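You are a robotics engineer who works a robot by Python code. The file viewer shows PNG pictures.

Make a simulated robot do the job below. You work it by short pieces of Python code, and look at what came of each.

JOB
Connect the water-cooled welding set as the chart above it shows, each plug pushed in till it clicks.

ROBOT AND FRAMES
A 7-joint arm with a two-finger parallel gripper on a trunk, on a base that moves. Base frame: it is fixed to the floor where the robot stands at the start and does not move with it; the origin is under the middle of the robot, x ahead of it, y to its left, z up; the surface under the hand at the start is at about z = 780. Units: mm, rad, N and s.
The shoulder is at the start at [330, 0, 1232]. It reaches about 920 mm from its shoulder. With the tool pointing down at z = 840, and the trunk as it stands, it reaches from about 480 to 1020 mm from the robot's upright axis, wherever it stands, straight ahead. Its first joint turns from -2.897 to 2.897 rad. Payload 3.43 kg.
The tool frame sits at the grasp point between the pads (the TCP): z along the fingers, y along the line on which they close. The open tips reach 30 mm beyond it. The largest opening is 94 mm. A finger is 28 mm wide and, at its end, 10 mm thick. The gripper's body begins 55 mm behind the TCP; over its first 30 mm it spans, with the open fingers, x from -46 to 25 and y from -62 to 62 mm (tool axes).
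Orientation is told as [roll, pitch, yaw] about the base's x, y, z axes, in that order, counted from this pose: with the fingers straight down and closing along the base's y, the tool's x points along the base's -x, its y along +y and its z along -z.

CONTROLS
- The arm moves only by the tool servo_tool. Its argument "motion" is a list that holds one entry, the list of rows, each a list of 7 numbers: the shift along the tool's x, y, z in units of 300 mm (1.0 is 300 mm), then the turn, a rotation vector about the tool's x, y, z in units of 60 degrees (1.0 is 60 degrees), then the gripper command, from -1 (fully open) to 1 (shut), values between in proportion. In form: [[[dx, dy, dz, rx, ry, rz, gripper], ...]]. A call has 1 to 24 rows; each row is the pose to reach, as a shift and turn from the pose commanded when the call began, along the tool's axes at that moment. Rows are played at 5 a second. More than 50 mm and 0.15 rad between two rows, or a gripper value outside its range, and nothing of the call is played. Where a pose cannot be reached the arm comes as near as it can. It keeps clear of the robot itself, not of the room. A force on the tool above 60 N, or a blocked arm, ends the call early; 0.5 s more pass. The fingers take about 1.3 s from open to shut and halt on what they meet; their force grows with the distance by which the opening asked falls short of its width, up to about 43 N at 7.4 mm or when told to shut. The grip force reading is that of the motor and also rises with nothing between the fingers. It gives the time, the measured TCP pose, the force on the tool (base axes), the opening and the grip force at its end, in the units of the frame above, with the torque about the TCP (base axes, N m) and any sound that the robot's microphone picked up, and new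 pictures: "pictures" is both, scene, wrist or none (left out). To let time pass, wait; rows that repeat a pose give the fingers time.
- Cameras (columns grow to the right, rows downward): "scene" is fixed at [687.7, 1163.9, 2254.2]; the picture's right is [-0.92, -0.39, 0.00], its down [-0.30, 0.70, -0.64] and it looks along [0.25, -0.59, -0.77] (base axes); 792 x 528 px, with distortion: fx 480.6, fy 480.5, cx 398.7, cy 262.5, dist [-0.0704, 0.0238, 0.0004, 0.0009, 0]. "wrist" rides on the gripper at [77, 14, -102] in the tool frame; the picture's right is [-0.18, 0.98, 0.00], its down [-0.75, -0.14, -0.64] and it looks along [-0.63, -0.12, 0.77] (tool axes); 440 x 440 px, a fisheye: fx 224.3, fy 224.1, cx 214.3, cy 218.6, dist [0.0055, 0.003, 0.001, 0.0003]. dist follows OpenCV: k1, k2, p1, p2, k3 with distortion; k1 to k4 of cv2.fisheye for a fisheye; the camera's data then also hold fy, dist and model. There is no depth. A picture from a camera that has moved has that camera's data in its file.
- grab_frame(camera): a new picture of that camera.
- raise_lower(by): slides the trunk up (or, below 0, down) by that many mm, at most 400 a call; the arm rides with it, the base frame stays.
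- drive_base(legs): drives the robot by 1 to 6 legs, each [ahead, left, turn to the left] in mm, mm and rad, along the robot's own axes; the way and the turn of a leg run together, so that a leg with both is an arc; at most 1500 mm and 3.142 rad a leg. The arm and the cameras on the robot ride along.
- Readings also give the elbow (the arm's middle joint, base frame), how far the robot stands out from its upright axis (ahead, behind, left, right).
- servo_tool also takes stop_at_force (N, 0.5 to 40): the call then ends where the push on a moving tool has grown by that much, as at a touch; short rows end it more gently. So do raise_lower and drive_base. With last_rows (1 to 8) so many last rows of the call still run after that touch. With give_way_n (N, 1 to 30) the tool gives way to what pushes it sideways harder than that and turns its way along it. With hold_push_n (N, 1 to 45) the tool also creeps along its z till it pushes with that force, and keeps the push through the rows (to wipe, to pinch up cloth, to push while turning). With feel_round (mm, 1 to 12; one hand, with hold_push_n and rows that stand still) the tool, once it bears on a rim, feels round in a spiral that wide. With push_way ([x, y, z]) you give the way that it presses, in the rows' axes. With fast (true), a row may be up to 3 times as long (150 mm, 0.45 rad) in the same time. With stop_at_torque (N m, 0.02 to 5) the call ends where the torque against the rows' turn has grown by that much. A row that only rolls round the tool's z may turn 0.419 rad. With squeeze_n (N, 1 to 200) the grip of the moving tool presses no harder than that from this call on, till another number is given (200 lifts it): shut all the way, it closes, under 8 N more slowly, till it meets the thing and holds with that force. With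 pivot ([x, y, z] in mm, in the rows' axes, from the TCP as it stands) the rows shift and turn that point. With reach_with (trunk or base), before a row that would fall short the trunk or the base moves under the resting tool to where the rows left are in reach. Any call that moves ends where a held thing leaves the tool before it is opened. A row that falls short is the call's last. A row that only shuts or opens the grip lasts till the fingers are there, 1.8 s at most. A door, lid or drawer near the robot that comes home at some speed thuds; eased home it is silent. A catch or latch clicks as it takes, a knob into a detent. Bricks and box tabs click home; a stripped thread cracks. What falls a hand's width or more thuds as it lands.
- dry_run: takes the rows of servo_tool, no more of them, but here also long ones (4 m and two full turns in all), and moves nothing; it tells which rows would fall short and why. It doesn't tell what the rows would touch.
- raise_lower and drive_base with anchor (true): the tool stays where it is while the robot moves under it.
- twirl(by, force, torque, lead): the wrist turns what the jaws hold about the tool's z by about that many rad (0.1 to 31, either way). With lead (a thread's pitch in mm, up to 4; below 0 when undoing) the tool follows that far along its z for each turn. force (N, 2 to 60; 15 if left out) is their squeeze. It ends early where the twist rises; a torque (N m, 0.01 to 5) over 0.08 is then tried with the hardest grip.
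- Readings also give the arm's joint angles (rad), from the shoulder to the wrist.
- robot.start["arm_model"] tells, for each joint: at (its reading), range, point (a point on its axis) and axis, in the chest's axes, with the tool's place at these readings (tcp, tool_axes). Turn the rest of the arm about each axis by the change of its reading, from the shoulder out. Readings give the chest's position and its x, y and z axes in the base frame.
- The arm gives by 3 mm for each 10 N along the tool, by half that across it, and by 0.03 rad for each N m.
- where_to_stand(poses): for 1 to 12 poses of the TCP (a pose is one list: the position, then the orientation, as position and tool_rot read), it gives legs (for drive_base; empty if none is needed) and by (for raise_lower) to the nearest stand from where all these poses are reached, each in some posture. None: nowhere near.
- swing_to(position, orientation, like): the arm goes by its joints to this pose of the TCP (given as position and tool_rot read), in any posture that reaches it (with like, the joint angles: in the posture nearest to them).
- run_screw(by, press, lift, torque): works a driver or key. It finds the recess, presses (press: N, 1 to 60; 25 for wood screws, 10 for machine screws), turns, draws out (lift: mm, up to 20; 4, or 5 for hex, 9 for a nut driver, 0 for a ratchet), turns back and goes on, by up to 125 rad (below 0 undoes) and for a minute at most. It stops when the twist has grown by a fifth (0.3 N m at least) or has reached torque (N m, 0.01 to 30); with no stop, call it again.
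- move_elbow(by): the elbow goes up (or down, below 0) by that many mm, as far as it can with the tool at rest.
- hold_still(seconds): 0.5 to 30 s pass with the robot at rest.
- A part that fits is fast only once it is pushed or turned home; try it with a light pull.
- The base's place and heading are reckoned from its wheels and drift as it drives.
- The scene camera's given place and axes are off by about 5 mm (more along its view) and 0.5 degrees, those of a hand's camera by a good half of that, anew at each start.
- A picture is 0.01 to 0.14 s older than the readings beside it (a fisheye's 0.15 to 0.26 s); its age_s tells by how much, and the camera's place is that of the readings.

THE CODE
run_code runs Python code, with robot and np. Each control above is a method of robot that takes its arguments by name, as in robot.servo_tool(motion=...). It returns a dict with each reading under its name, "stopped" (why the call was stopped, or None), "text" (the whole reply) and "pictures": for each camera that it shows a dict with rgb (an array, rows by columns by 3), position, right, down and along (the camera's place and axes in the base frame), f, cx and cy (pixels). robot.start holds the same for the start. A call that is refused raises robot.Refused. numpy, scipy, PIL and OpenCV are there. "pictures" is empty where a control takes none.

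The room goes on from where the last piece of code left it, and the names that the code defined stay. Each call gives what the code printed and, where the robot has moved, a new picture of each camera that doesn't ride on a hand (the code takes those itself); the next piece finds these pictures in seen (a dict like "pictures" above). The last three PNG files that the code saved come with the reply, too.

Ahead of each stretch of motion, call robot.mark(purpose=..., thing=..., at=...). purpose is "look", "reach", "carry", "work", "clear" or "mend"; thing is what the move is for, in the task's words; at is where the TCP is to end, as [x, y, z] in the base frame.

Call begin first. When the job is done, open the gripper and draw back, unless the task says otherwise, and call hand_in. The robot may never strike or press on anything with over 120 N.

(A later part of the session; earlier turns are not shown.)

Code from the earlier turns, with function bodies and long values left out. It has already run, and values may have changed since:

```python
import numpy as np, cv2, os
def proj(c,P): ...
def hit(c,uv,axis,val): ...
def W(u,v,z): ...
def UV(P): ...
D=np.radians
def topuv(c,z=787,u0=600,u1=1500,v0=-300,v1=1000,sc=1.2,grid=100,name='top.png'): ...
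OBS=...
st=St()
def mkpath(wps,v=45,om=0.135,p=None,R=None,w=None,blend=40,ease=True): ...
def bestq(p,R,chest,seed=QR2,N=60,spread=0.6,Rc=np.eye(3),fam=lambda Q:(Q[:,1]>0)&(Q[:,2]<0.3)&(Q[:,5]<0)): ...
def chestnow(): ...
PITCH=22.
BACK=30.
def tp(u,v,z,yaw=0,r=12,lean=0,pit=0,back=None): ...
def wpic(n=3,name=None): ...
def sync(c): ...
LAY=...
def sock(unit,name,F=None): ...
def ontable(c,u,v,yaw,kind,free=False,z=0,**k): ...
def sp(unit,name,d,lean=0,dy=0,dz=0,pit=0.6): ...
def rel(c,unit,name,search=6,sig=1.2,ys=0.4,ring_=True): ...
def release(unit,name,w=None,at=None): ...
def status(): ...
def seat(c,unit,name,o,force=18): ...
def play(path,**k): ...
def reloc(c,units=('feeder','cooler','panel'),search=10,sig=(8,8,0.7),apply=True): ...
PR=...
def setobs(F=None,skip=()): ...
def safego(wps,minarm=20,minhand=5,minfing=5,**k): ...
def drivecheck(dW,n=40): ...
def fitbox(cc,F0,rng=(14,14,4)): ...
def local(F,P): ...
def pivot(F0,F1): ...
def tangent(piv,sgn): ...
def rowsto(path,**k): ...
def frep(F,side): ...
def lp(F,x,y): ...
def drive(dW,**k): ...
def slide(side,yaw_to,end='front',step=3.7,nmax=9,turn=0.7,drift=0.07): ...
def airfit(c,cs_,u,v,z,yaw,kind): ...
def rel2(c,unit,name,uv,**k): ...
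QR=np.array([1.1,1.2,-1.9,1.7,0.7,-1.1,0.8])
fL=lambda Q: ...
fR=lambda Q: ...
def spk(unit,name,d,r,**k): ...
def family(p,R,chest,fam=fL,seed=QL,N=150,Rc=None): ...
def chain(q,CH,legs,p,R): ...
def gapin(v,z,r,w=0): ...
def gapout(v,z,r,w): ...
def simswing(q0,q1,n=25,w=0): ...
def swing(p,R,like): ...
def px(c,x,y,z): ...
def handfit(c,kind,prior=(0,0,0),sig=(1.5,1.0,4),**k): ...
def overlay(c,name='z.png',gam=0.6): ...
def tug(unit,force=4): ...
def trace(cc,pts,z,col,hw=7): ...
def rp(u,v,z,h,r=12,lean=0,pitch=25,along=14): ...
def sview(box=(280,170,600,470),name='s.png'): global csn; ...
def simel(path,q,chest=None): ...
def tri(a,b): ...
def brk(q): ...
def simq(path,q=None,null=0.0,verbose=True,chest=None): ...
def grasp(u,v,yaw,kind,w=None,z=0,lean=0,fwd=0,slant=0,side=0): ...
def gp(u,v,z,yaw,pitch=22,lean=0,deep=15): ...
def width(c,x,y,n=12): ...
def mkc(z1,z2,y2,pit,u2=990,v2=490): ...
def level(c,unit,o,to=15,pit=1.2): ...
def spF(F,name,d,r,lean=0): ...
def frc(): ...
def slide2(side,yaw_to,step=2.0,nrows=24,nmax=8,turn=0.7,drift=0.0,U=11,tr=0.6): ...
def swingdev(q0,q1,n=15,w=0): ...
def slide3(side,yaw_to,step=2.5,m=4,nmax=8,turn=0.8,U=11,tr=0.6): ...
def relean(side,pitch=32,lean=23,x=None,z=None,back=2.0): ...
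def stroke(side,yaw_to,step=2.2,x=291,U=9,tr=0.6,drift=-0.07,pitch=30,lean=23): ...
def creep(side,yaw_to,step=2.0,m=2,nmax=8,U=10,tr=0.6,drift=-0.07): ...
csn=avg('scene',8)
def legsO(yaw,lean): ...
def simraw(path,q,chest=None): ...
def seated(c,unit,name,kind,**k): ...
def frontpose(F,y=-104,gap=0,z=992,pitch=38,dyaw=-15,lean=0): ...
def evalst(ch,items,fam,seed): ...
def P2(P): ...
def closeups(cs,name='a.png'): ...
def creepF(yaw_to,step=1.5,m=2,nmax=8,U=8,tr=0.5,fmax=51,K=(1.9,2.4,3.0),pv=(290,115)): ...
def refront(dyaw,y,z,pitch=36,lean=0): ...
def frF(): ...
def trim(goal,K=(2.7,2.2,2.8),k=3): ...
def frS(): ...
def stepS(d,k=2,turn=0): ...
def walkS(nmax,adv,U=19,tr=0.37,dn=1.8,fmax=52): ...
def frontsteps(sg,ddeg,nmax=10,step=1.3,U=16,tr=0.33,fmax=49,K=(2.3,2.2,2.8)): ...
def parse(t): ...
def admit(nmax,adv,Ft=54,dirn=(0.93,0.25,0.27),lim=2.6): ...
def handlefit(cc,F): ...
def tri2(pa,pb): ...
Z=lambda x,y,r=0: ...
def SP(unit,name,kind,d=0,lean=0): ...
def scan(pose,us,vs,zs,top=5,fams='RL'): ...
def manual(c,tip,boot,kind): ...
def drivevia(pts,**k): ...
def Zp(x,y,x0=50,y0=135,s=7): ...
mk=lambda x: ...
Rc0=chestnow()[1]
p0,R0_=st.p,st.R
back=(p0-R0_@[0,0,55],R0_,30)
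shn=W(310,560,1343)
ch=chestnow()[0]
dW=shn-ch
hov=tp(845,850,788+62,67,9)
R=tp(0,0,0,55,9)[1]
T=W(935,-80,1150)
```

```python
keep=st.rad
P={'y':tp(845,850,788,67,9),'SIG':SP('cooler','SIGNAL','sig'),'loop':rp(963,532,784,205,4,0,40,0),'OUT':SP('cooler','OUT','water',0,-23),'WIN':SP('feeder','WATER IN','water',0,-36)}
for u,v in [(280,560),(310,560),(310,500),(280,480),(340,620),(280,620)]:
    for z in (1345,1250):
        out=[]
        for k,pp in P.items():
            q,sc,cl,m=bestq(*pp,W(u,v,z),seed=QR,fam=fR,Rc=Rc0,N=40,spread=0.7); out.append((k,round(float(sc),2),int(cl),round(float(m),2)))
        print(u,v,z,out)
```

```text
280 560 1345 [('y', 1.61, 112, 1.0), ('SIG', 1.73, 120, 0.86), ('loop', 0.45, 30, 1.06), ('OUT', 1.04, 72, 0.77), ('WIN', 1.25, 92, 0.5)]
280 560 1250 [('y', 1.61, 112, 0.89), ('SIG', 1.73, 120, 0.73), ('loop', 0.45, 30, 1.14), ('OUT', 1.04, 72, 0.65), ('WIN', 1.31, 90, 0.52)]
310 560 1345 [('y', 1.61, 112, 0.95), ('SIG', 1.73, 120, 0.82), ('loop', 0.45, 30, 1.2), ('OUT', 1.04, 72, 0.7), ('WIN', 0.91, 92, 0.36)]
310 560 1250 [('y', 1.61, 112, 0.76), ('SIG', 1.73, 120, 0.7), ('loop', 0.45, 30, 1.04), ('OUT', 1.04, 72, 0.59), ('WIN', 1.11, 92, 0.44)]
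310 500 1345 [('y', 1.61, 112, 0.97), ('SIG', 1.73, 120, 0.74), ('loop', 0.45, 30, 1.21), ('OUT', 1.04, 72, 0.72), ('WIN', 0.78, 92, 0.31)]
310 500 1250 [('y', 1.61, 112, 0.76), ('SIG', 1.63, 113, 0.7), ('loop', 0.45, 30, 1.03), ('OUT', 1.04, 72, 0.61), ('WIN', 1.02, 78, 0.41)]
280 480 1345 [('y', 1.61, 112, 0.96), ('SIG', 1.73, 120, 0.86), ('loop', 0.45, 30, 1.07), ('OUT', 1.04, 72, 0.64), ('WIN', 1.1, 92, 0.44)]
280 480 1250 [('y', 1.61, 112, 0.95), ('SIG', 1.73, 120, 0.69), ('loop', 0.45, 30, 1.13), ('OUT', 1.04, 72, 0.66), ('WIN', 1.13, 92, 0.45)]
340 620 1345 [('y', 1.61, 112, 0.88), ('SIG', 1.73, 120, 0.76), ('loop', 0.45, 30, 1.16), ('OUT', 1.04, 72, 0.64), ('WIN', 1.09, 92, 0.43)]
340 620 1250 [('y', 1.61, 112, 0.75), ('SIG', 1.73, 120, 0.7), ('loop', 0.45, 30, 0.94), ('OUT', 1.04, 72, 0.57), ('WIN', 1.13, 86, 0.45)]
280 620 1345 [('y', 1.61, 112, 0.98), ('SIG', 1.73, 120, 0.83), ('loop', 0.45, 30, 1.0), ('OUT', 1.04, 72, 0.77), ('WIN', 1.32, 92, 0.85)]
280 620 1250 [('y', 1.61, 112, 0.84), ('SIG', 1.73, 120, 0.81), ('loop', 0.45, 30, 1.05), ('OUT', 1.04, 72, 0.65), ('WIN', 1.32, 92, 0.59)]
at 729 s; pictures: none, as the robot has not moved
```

```python
dW=W(280,600,0)-chestnow()[0]; dW[2]=0
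assert drivecheck(dW)>35
robot.mark(purpose='reach',thing='free plug of the yellow lead',at=[float(x) for x in tp(845,850,788,67,9)[0]])
r=drive(dW)
c=wpic(3,'w.png')
sview((230,120,690,480),'s.png')
```

```text
drive clearance (47, 'fh', 'fing', np.float64(0.36))
t734.5 S [ 765.2  857.2 1122.3] F [ 0.5  0.6 -0.5] M [0.02 0.   0.01] w 30.2 0.0 q [ 0.65  1.44 -1.53  2.09  1.26 -1.36  0.62] elb [ 613.  443. 1298.] sh [ 270.  582. 1344.] clr (256, 'upper', 'feeder') |  ['stops so far: 9, the hardest at 82 N']
[15.1, 528.8, 0.04]
at 734 s; pictures: scene, w.png, s.png
```

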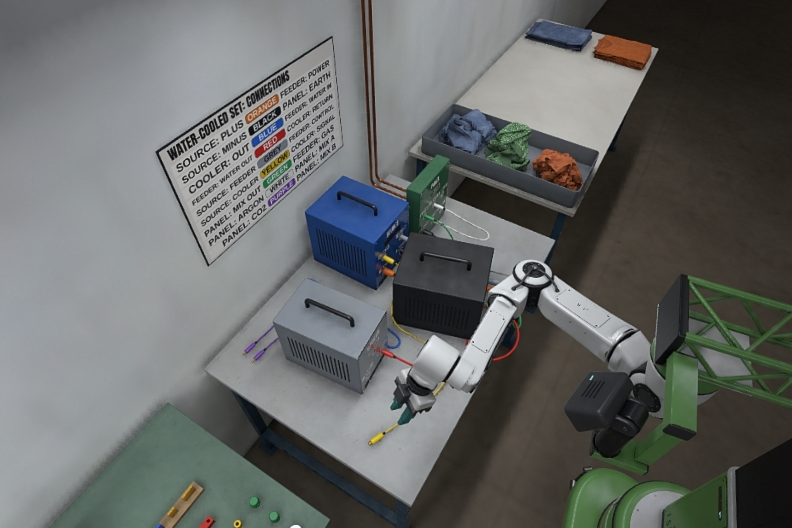

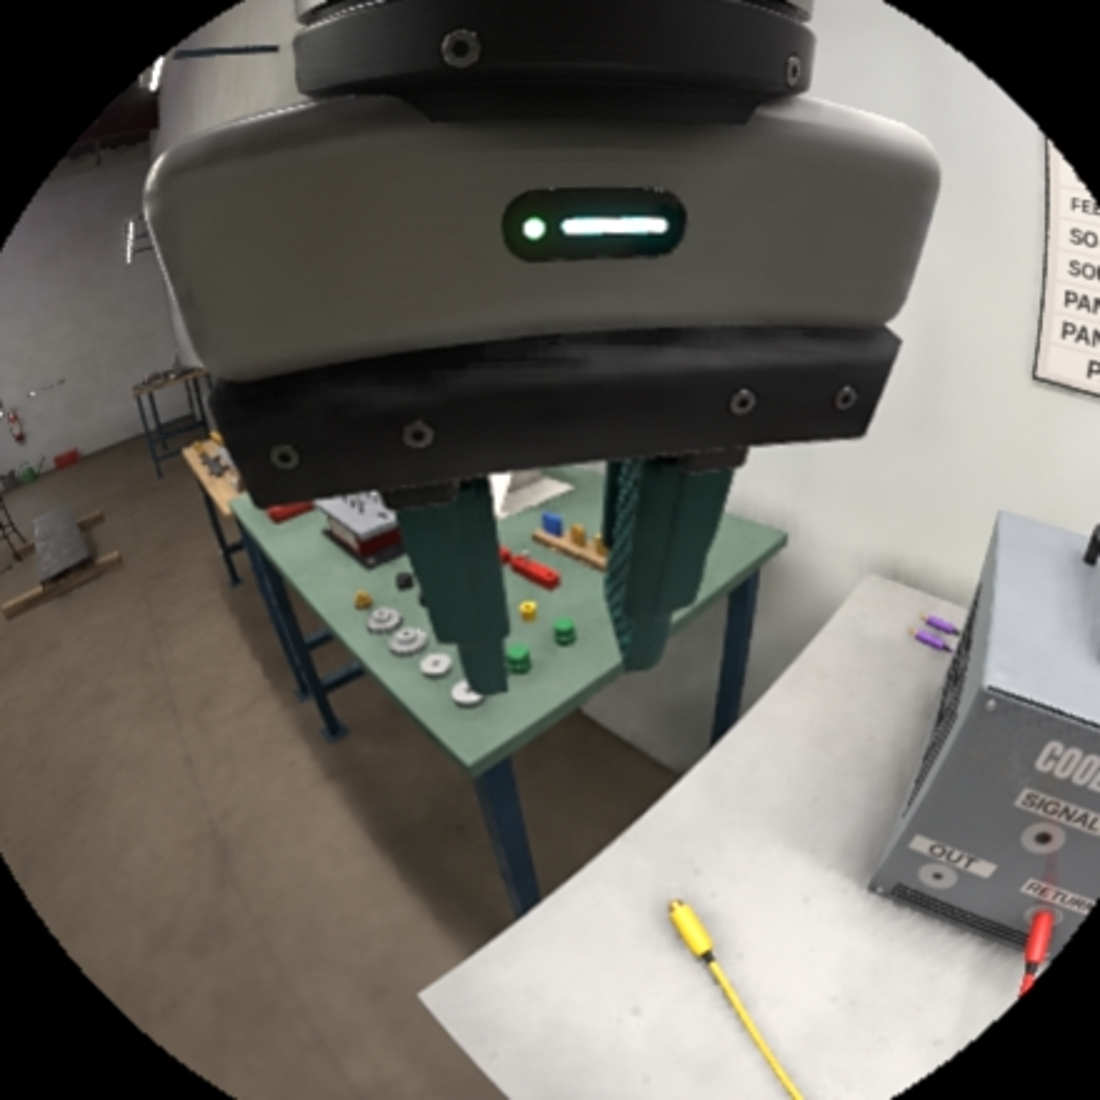

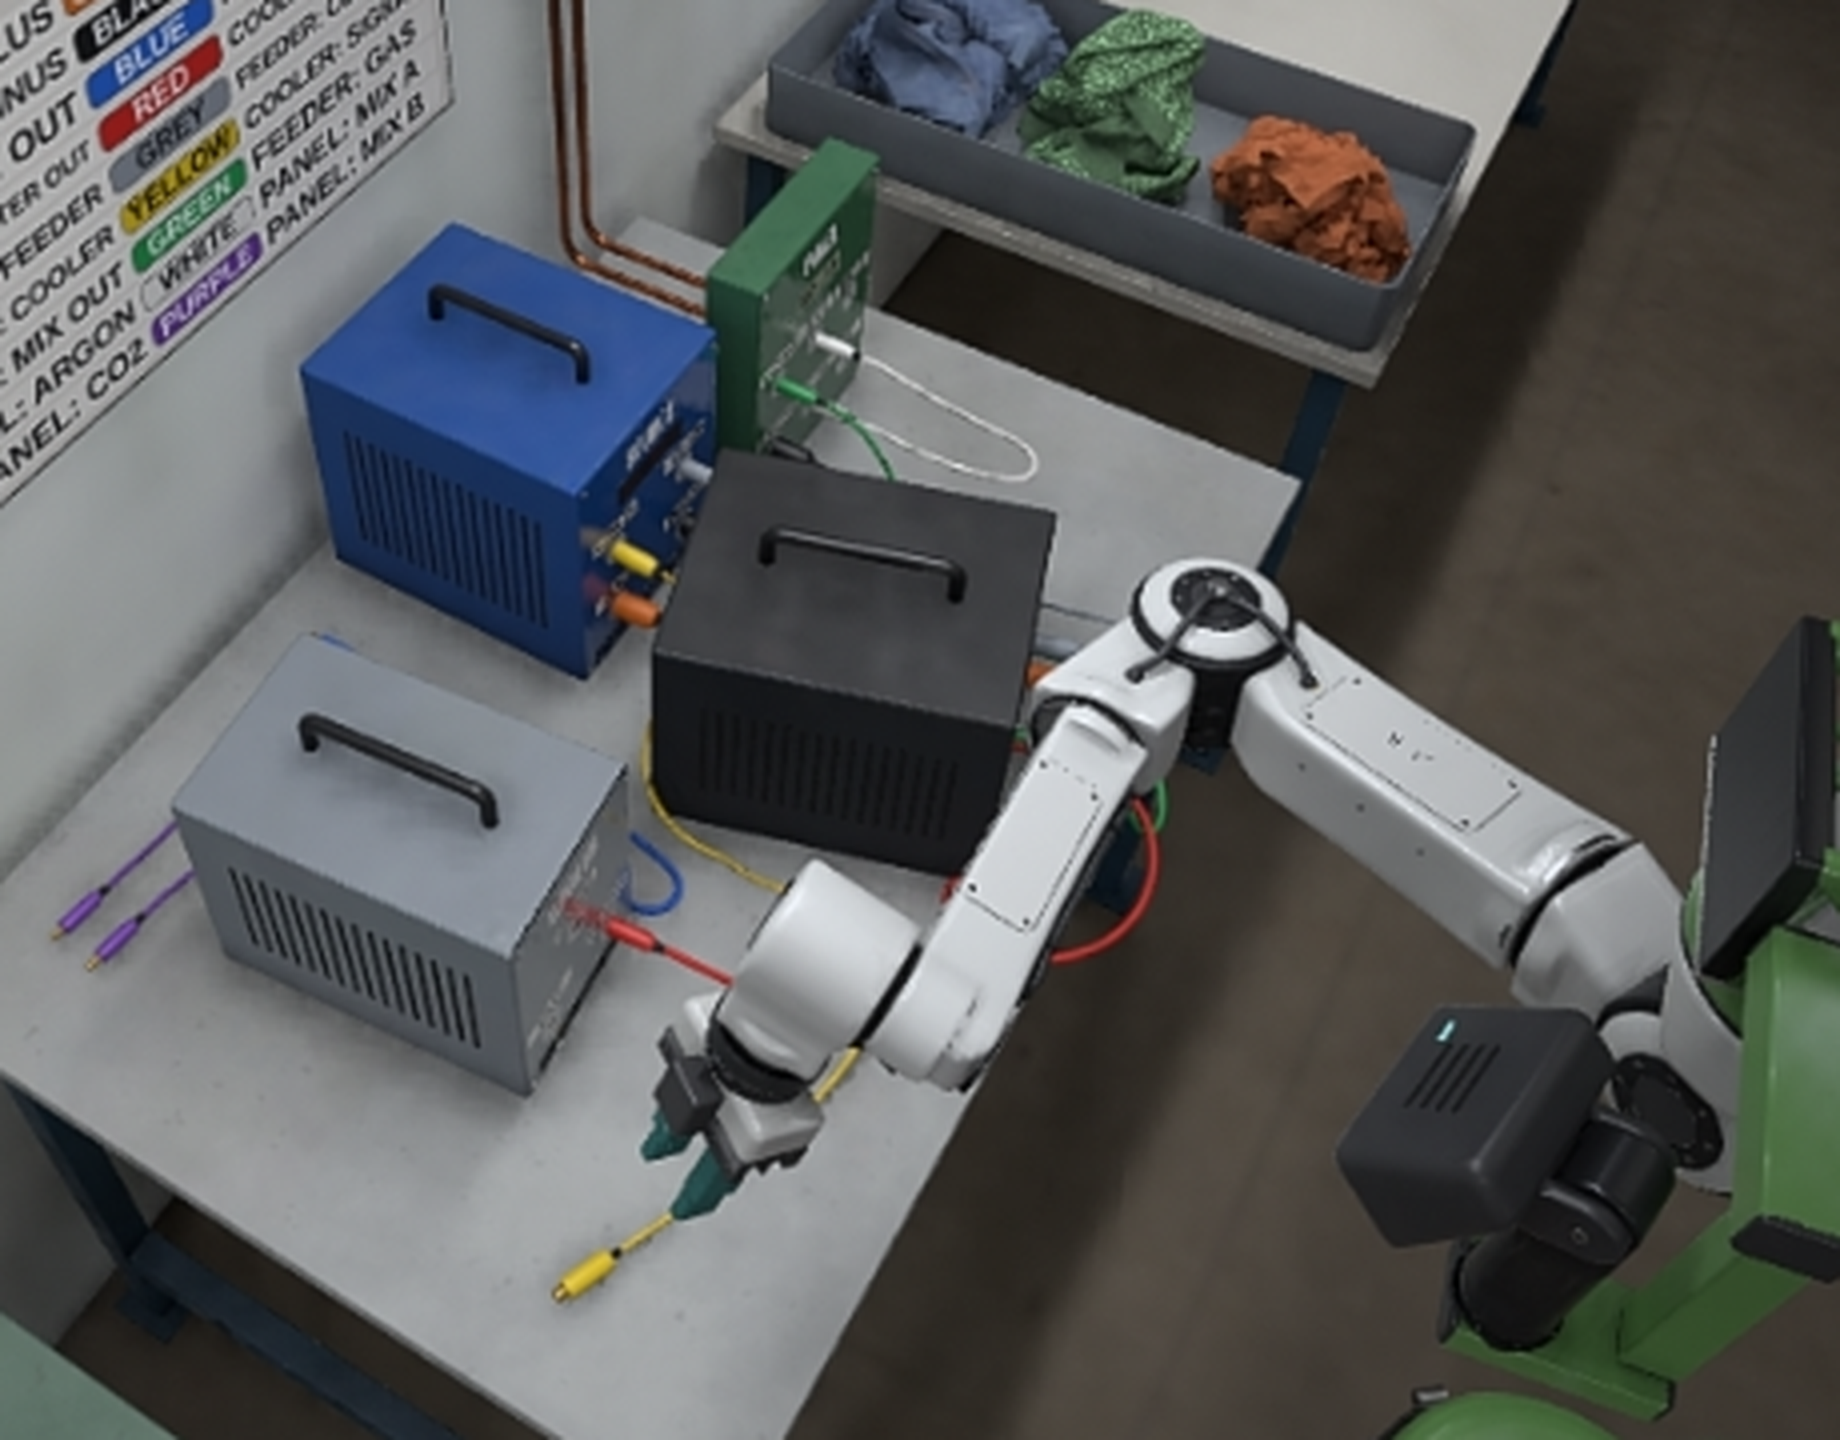

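```python
f2=lambda x,y: np.array([439-(x/2.5-0.3),439-(y/2.5-0.3)])
print(f2(937,876),f2(1043,838),proj(c,W(*sock('cooler','OUT'))),proj(c,W(*sock('cooler','SIGNAL'))))
x=reloc(c,('cooler',),search=25,sig=(20,20,1.0),apply=False)
print(UV(hit(c,f2(678,910),2,797)),UV(hit(c,f2(708,957),2,793)))
```

```text
[64.5 88.9] [ 22.1 104.1] [68.82958985 90.03788964] [ 26.80265338 105.18294234]
odo fix du,dv,deg,dz [-2.58  8.94  0.09 -0.04] sd [2.42 4.56 0.82] chi 0.3 ['OUT', 'SIGNAL']
[848.48363727 842.6014844  797.        ] [832.60472085 799.54468859 793.        ]
at 734 s; pictures: none, as the robot has not moved
```

```python
x=reloc(c,('cooler',),search=25,sig=(20,20,1.0),apply=True)
A=px(c,678,910,797); B=px(c,708,957,793); print(A,B)
xy,im=ontable(c,846,850,69,'sig'); im.save('a.png')
u,v,yaw=xy[:3]
hov=tp(u-12*np.cos(D(yaw)),v-12*np.sin(D(yaw)),789+58,yaw,9)
r=safego([(hov[0],hov[1],30),(hov[0],hov[1],30)])
c=wpic(3,'w.png'); xy,im=ontable(c,u,v,yaw,'sig'); im.save('a.png')
```

```text
odo fix du,dv,deg,dz [-2.58  8.94  0.09 -0.04] sd [2.42 4.56 0.82] chi 0.3 ['OUT', 'SIGNAL']
[845.75261672 851.81857468 797.        ] [829.94088107 808.73706278 793.        ]
on table [848.2 851.6  68.4   0.5] rms 0.31
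8 rows; end q [ 0.55  1.11 -1.81  1.41  1.16 -0.9  -0.06] elb [ 586.  500. 1173.] arm (119, 'cooler', 'wristax', 7) hand (81, 'cooler', 'body', 7) fing (109, 'cooler', 7) margin (0.51, 'j4', 0) err 0.0
t737.1 S [843.7 839.1 843.1] F [ 0.1 -0.8 -0.8] M [0.01 0.01 0.01] w 30.2 0.1 q [ 0.55  1.11 -1.82  1.42  1.16 -0.9  -0.05] elb [ 585.  499. 1171.] sh [ 268.  590. 1344.] clr (120, 'wristax', 'cooler') |  ['stops so far: 9, the hardest at 82 N']
on table [849.9 852.4  67.9  -1.7] rms 0.52
at 737 s; pictures: scene, w.png, a.png
```

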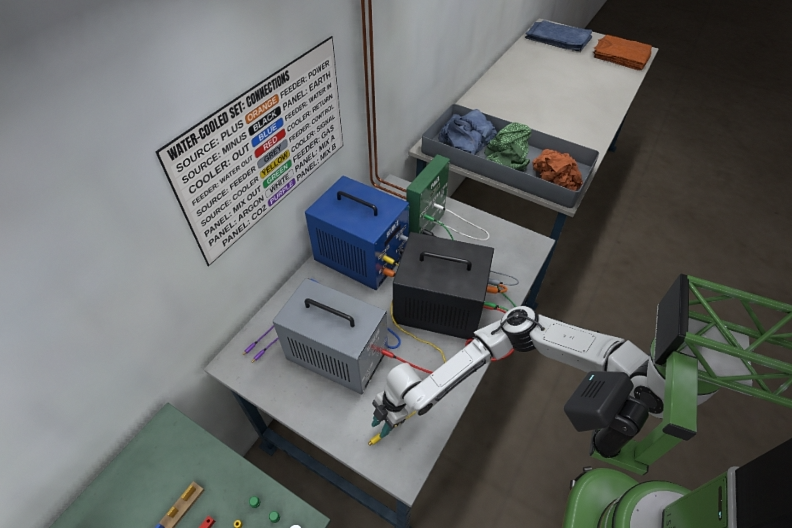

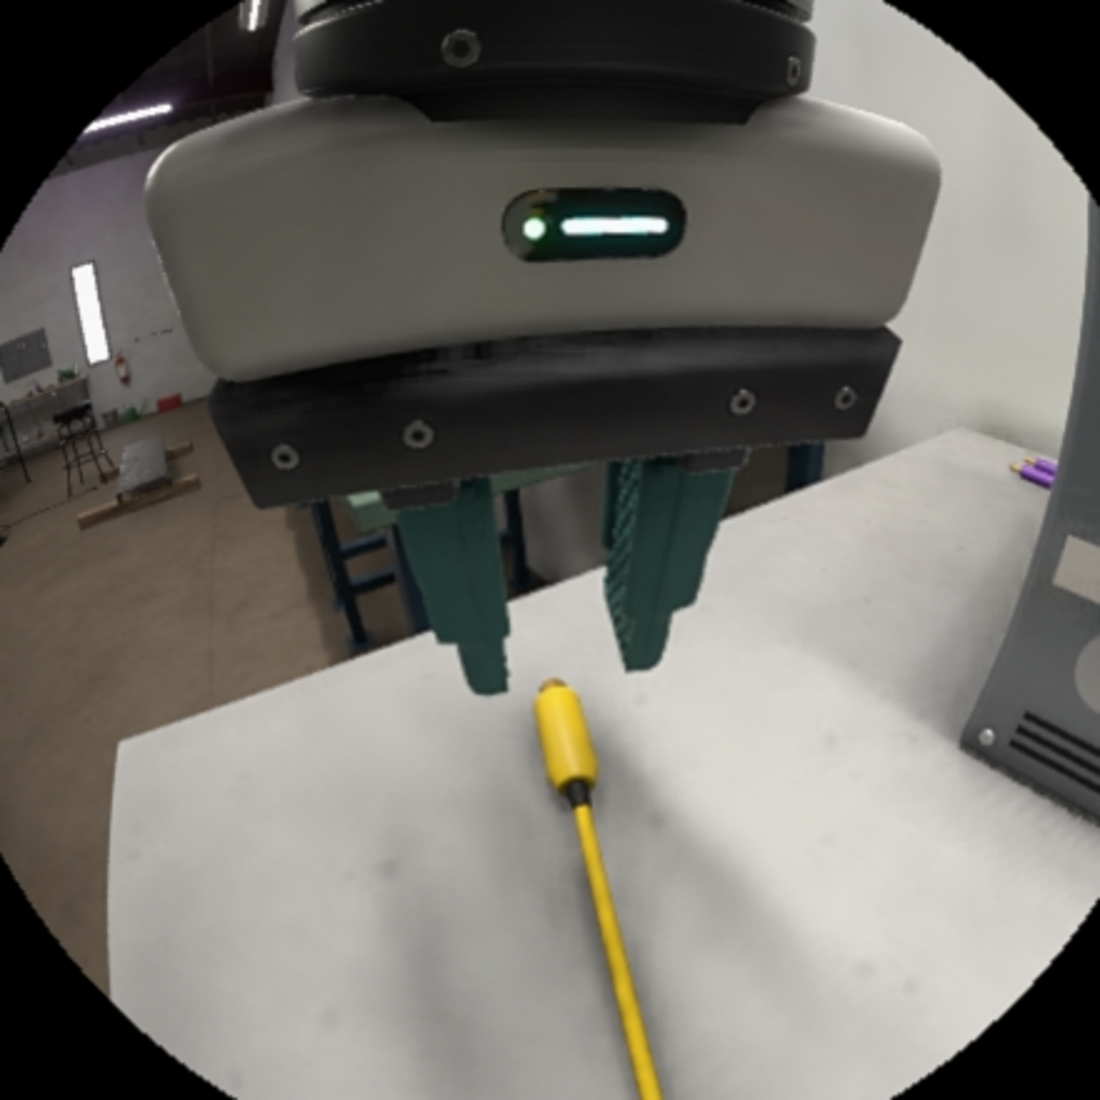

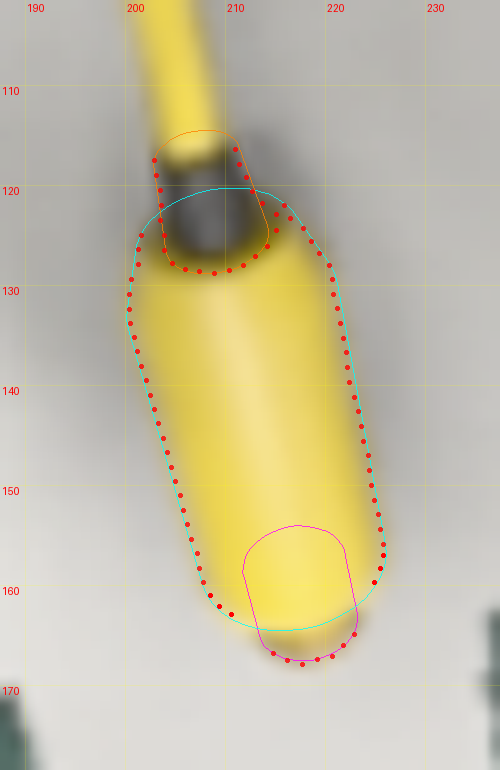

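```python
sync(c); u,v,yaw=xy[:3]
c=grasp(u,v,yaw,'sig',30)
```

```text
t738.0 S [850.2 851.2 799.5] F [-0.1  0.3  0.5] M [ 0.01  0.03 -0.02] w 30.2 0.1 q [ 0.46  1.04 -1.8   1.23  1.17 -0.82 -0.14] elb [ 579.  533. 1152.] sh [ 268.  590. 1344.] clr (106, 'wristax', 'cooler') |  ['stops so far: 9, the hardest at 82 N']
t739.9 S [849.2 854.7 787.6] F [-1.3 -0.7  1.1] M [0.02 0.04 0.01] w 30.4 0.2 q [ 0.43  1.02 -1.8   1.19  1.18 -0.81 -0.16] elb [ 578.  541. 1147.] sh [ 268.  590. 1344.] clr (107, 'wristax', 'cooler') | stopped in row 5: the force on the tool changed by as much as was asked; th ['stops so far: 9, the hardest at 82 N']
t741.0 S [849.4 854.9 788.1] F [-0.5  0.   0.1] M [ 0.01 -0.02  0.  ] w 16.3 43.5 q [ 0.43  1.02 -1.79  1.19  1.18 -0.81 -0.16] elb [ 578.  541. 1147.] sh [ 268.  590. 1344.] clr (106, 'wristax', 'cooler') |  ['mean force: [0.01, -0.19, 0.21]', 'stops so far: 9, the hardest at 82 N']
expected along, up -2.2 1.1
in hand: along,up,tilt,left,yaw [-0.6 -0.4  1.7 -0.3  0.3] rms 0.72
at 741 s; pictures: scene, w.png, a.png, h.png
```

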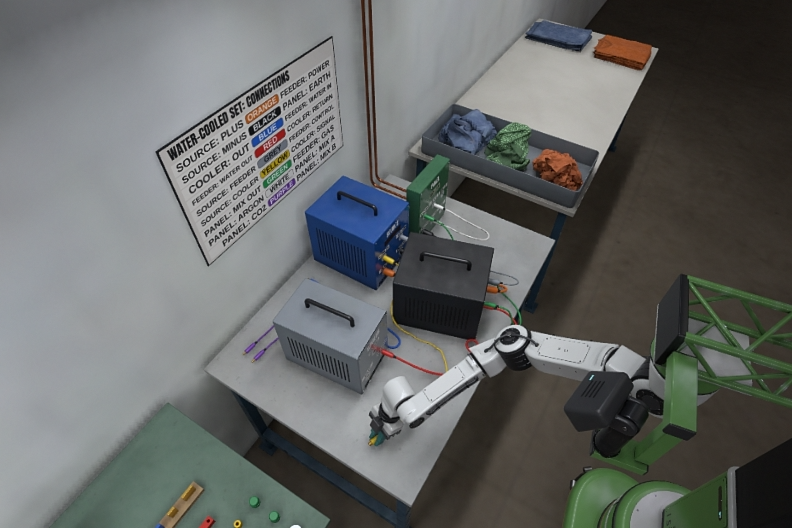

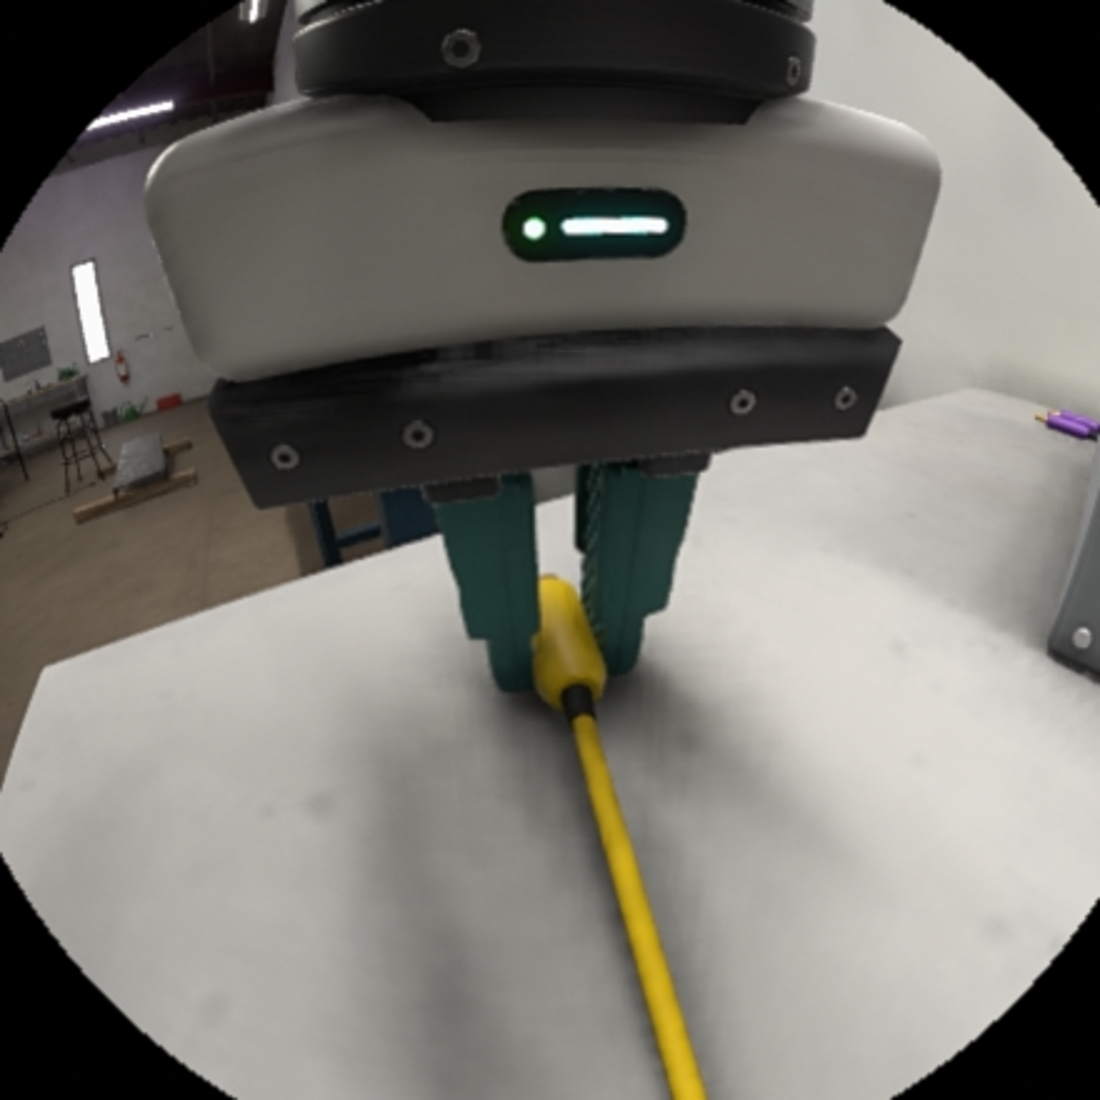

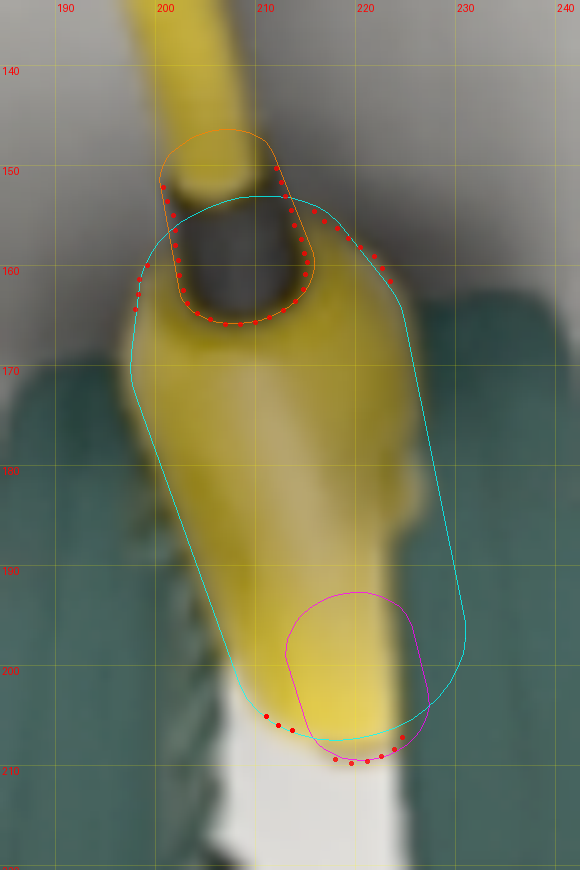

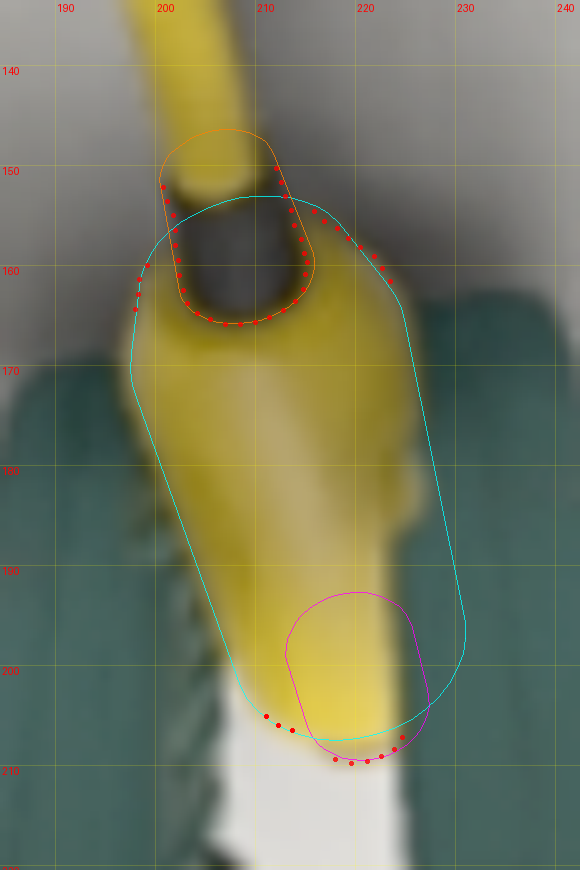

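```python
T=sp('cooler','SIGNAL',20); T2=sp('cooler','SIGNAL',55)
robot.mark(purpose='carry',thing='yellow plug to COOLER: SIGNAL',at=[float(x) for x in T[0]])
m=tp(860,800,880,50,9)
r=safego([(m[0],m[1],0),(T2[0],T2[1],0),(T[0],T[1],0),(T[0],T[1],0)],minhand=3,minfing=3)
r=play([(T[0],T[1],0)]*2)
c=wpic(3); st.hx,im=handfit(c,'sig',prior=tuple(st.hx[:3]),sig=(1.,0.6,2)); im.save('h.png')
o,F=rel(c,'cooler','SIGNAL',sig=3)
```

```text
10 rows; end q [ 0.74  1.11 -1.64  1.42  0.85 -1.19  0.85] elb [ 566.  440. 1178.] arm (110, 'cooler', 'wristax', 0) hand (26, 'cooler', 'body', 9) fing (26, 'cooler', 9) margin (0.76, 'j3', 0) err 0.0
t743.5 S [948.9 638.2 922.8] F [-0.2 -0.2 -0.6] M [ 0.   -0.01  0.03] w 16.3 43.0 q [ 0.74  1.1  -1.62  1.43  0.83 -1.21  0.85] elb [ 562.  438. 1175.] sh [ 268.  590. 1344.] clr (133, 'wristax', 'cooler') |  ['stops so far: 9, the hardest at 82 N']
t743.9 S [948.6 638.3 922.6] F [ 0.1 -0.1 -0.1] M [-0.04  0.03 -0.01] w 16.3 43.2 q [ 0.74  1.1  -1.62  1.43  0.83 -1.21  0.85] elb [ 562.  438. 1175.] sh [ 268.  590. 1344.] clr (134, 'wristax', 'cooler') |  ['mean force: [-0.2, 0.32, -0.57]', 'stops so far: 9, the hardest at 82 N']
in hand: along,up,tilt,left,yaw [ 2.4 -1.9  2.8 -1.1 -0. ] rms 0.79
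rel: shoulder before, tip left, tip up [19.6 -0.5  0.6] yaw,pitch [-0.2  1.7] face [970.1 640.5 839.9   5.6] ['OUT'] 7 edge pts, chi 1.3
at 744 s; pictures: scene, h.png, a.png
```

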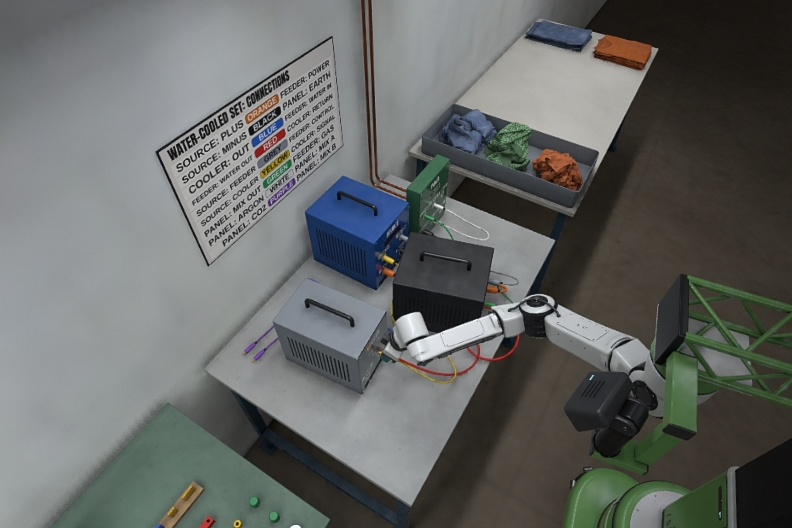

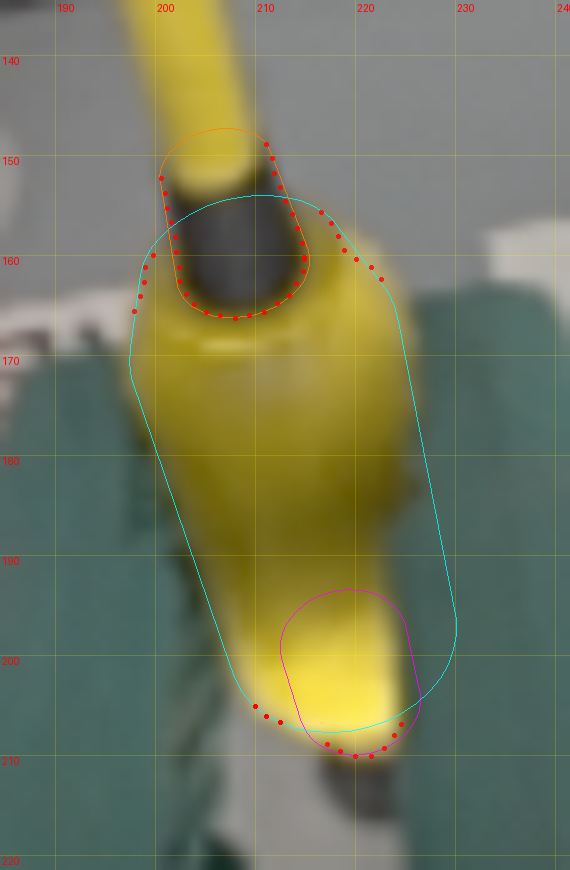

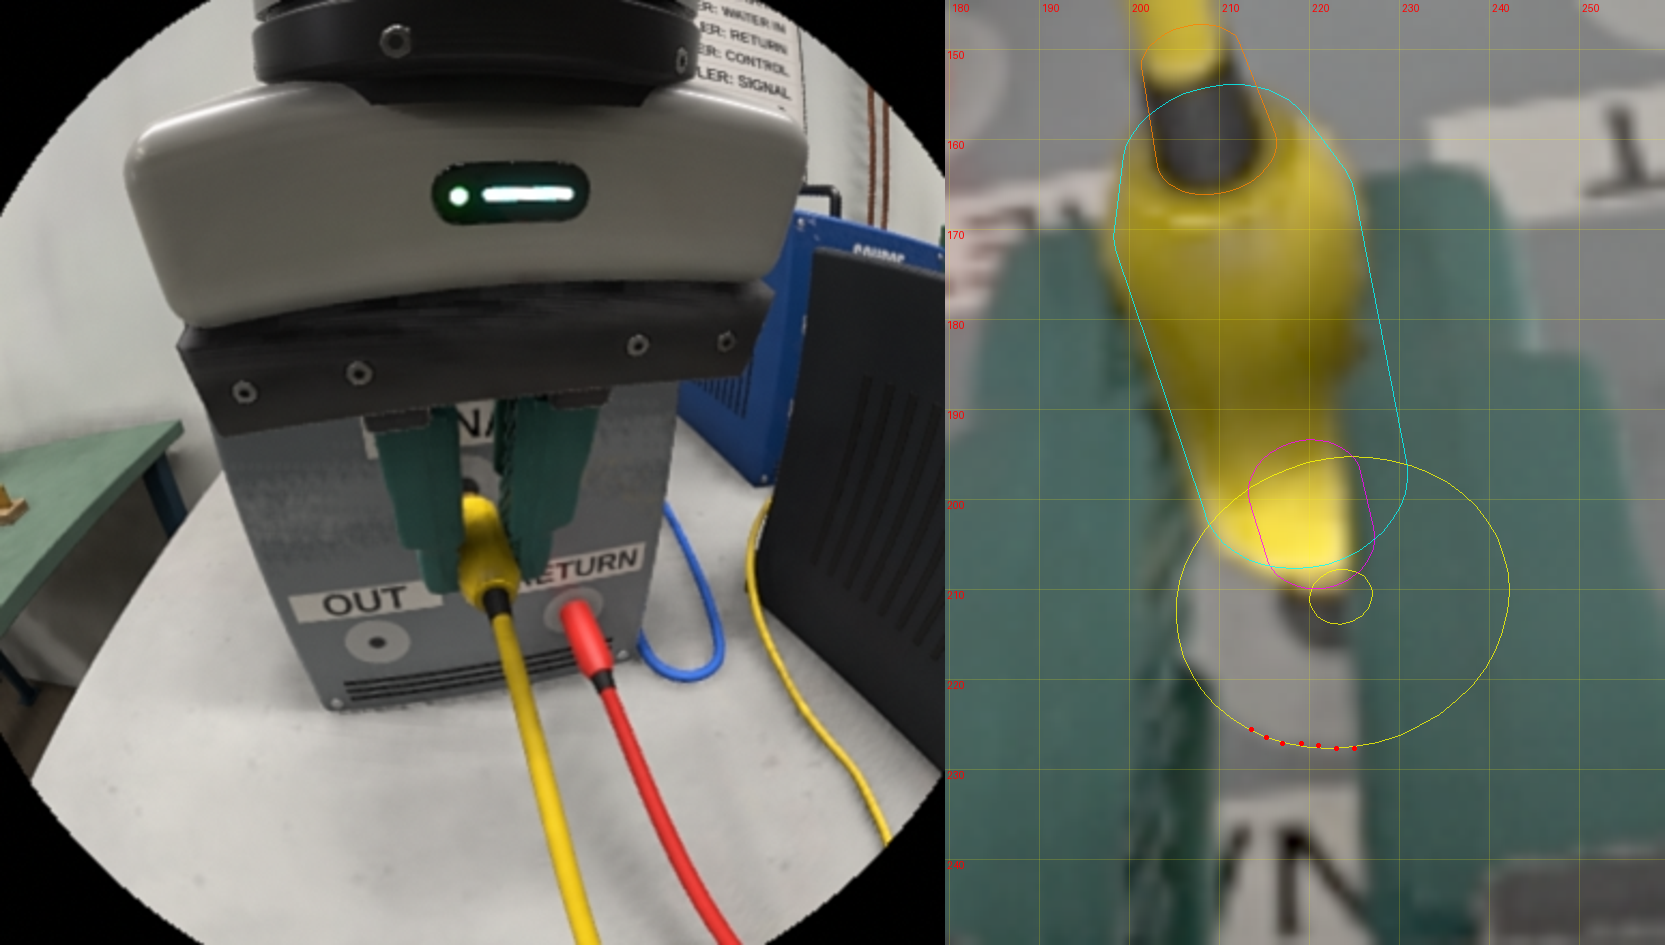

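```python
st.hx=np.array([-0.6,-0.2,1.7,-0.3,0.3])
o,F=rel(c,'cooler','SIGNAL',sig=3)
o[2]-=0.4
ok=seat(c,'cooler','SIGNAL',o,force=20)
c=wpic(2,'w.png')
```

```text
rel: shoulder before, tip left, tip up [22.6 -0.1  2.1] yaw,pitch [-0.2  0.6] face [970.1 640.5 839.9   5.6] ['OUT'] 7 edge pts, chi 1.3
t747.4 S [973.  641.8 919.1] F [-4.  -1.2  0.9] M [-0.05  0.01 -0.05] w 16.3 43.5 q [ 0.66  1.12 -1.59  1.29  0.88 -1.18  0.79] elb [ 578.  463. 1184.] sh [ 268.  590. 1344.] clr (116, 'wristax', 'cooler') | stopped in row 14: the force on the tool changed by as much as was asked; t ['heard: snap', 'stops so far: 9, the hardest at 82 N']
SNAP
t748.3 S [972.9 641.7 919. ] F [ 6.7 -1.1 -0.7] M [-0.07 -0.19 -0.06] w 16.3 43.3 q [ 0.68  1.11 -1.59  1.3   0.86 -1.17  0.8 ] elb [ 574.  457. 1179.] sh [ 268.  590. 1344.] clr (117, 'wristax', 'cooler') |  ['mean force: [7.06, -2.42, -0.3]', 'stops so far: 9, the hardest at 82 N']
   pull 7.1 N, hand moved 0.4
at 748 s; pictures: scene, a.png, w.png
```

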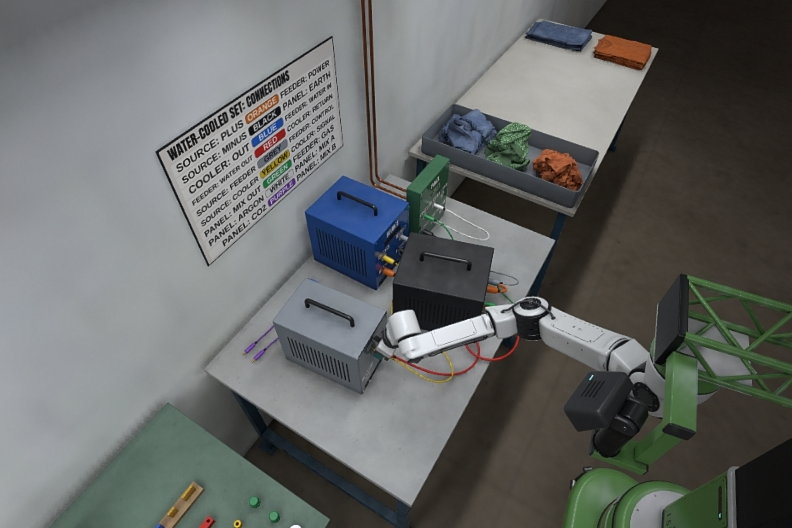

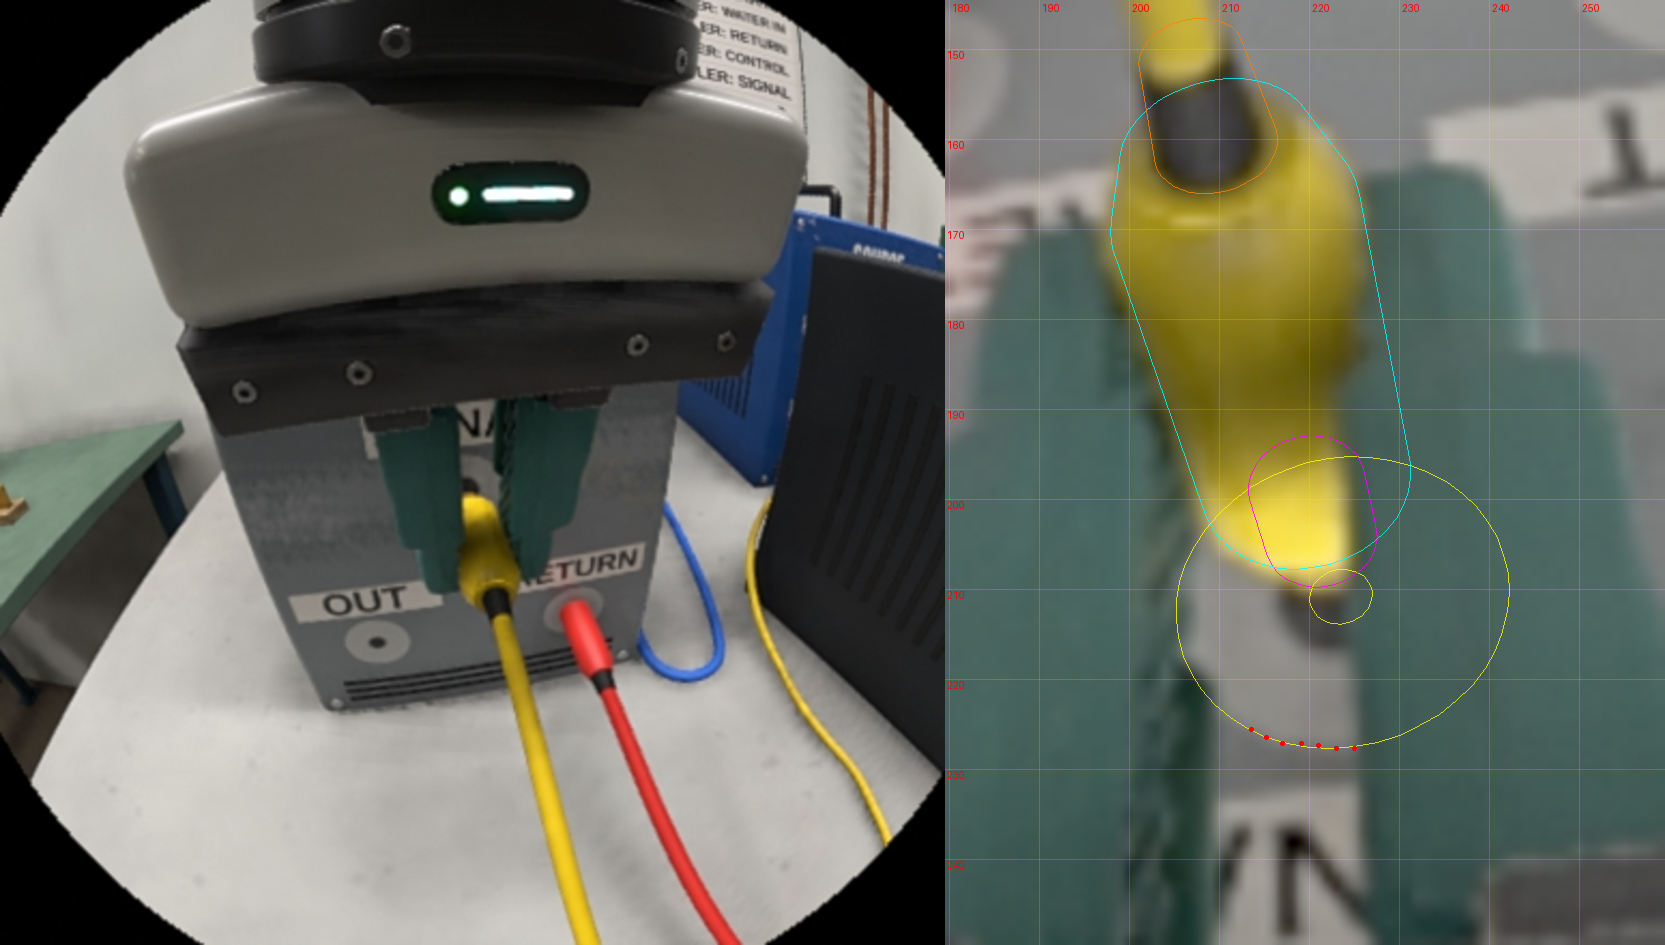

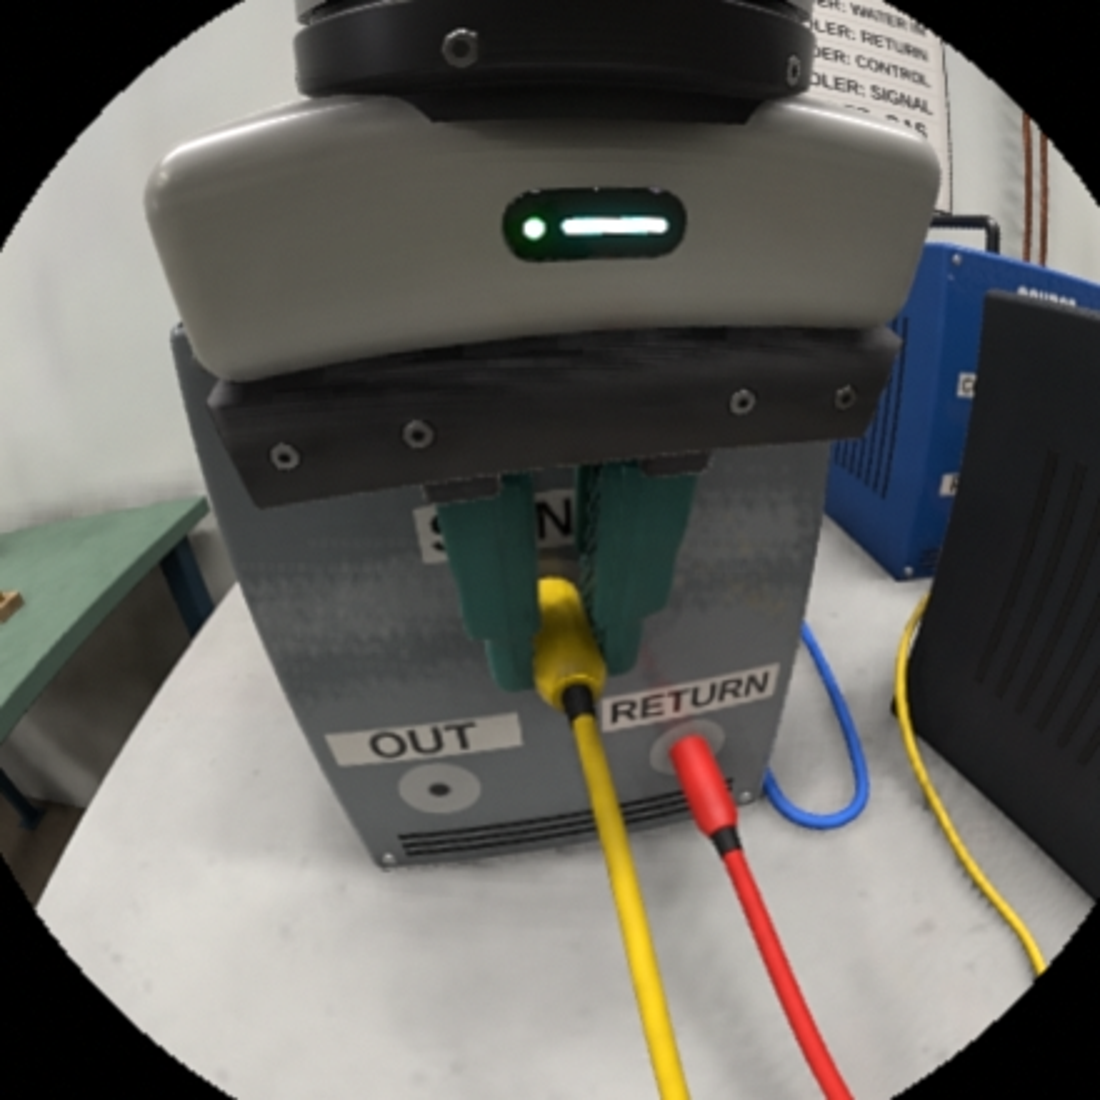

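```python
release('cooler','SIGNAL',w=30); st.hx=np.zeros(5); st.held=0; setobs()
c=wpic(3,'w.png')
x=reloc(c,('cooler',),search=8,sig=(3,3,0.3),apply=False)
topuv(c,z=784,u0=800,u1=1150,v0=380,v1=780,sc=3,grid=50,name='top.png')
print(PR); print(OBS.keys())
```

```text
t750.2 S [973.2 641.8 919.3] F [-0.1 -0.7  0.2] M [-0.01 -0.02  0.01] w 30.6 0.1 q [ 0.67  1.11 -1.59  1.3   0.86 -1.17  0.8 ] elb [ 574.  457. 1179.] sh [ 268.  590. 1344.] clr (117, 'wristax', 'cooler') |  ['mean force: [-0.31, -0.18, -0.3]', 'stops so far: 9, the hardest at 82 N']
odo fix du,dv,deg,dz [-0.57  1.81  0.04 -0.  ] sd [1.18 1.01 0.3 ] chi 0.4 ['OUT']
{'EARTH': 12, 'PLUS': 12, 'MINUS': 12, 'POWER': 12, 'CONTROL': 9, 'SIGNAL': 9, 'FEEDER': 9, 'COOLER': 9, 'WATER IN': 8, 'WATER OUT': 8, 'OUT': 8, 'RETURN': 8}
dict_keys(['feeder', 'fh', 'cooler', 'ch', 'source', 'sh', 'panel', 'wall', 'pipes', 'pGAS', 'pFEEDER', 'pRETURN', 'pMIX A', 'pEARTH', 'pPLUS', 'pCONTROL', 'pSIGNAL', 'pPOWER', 'pMINUS', 'pARGON', 'pWATER OUT', 'pMIX OUT', 'pCOOLER'])
at 750 s; pictures: scene, w.png, top.png
```

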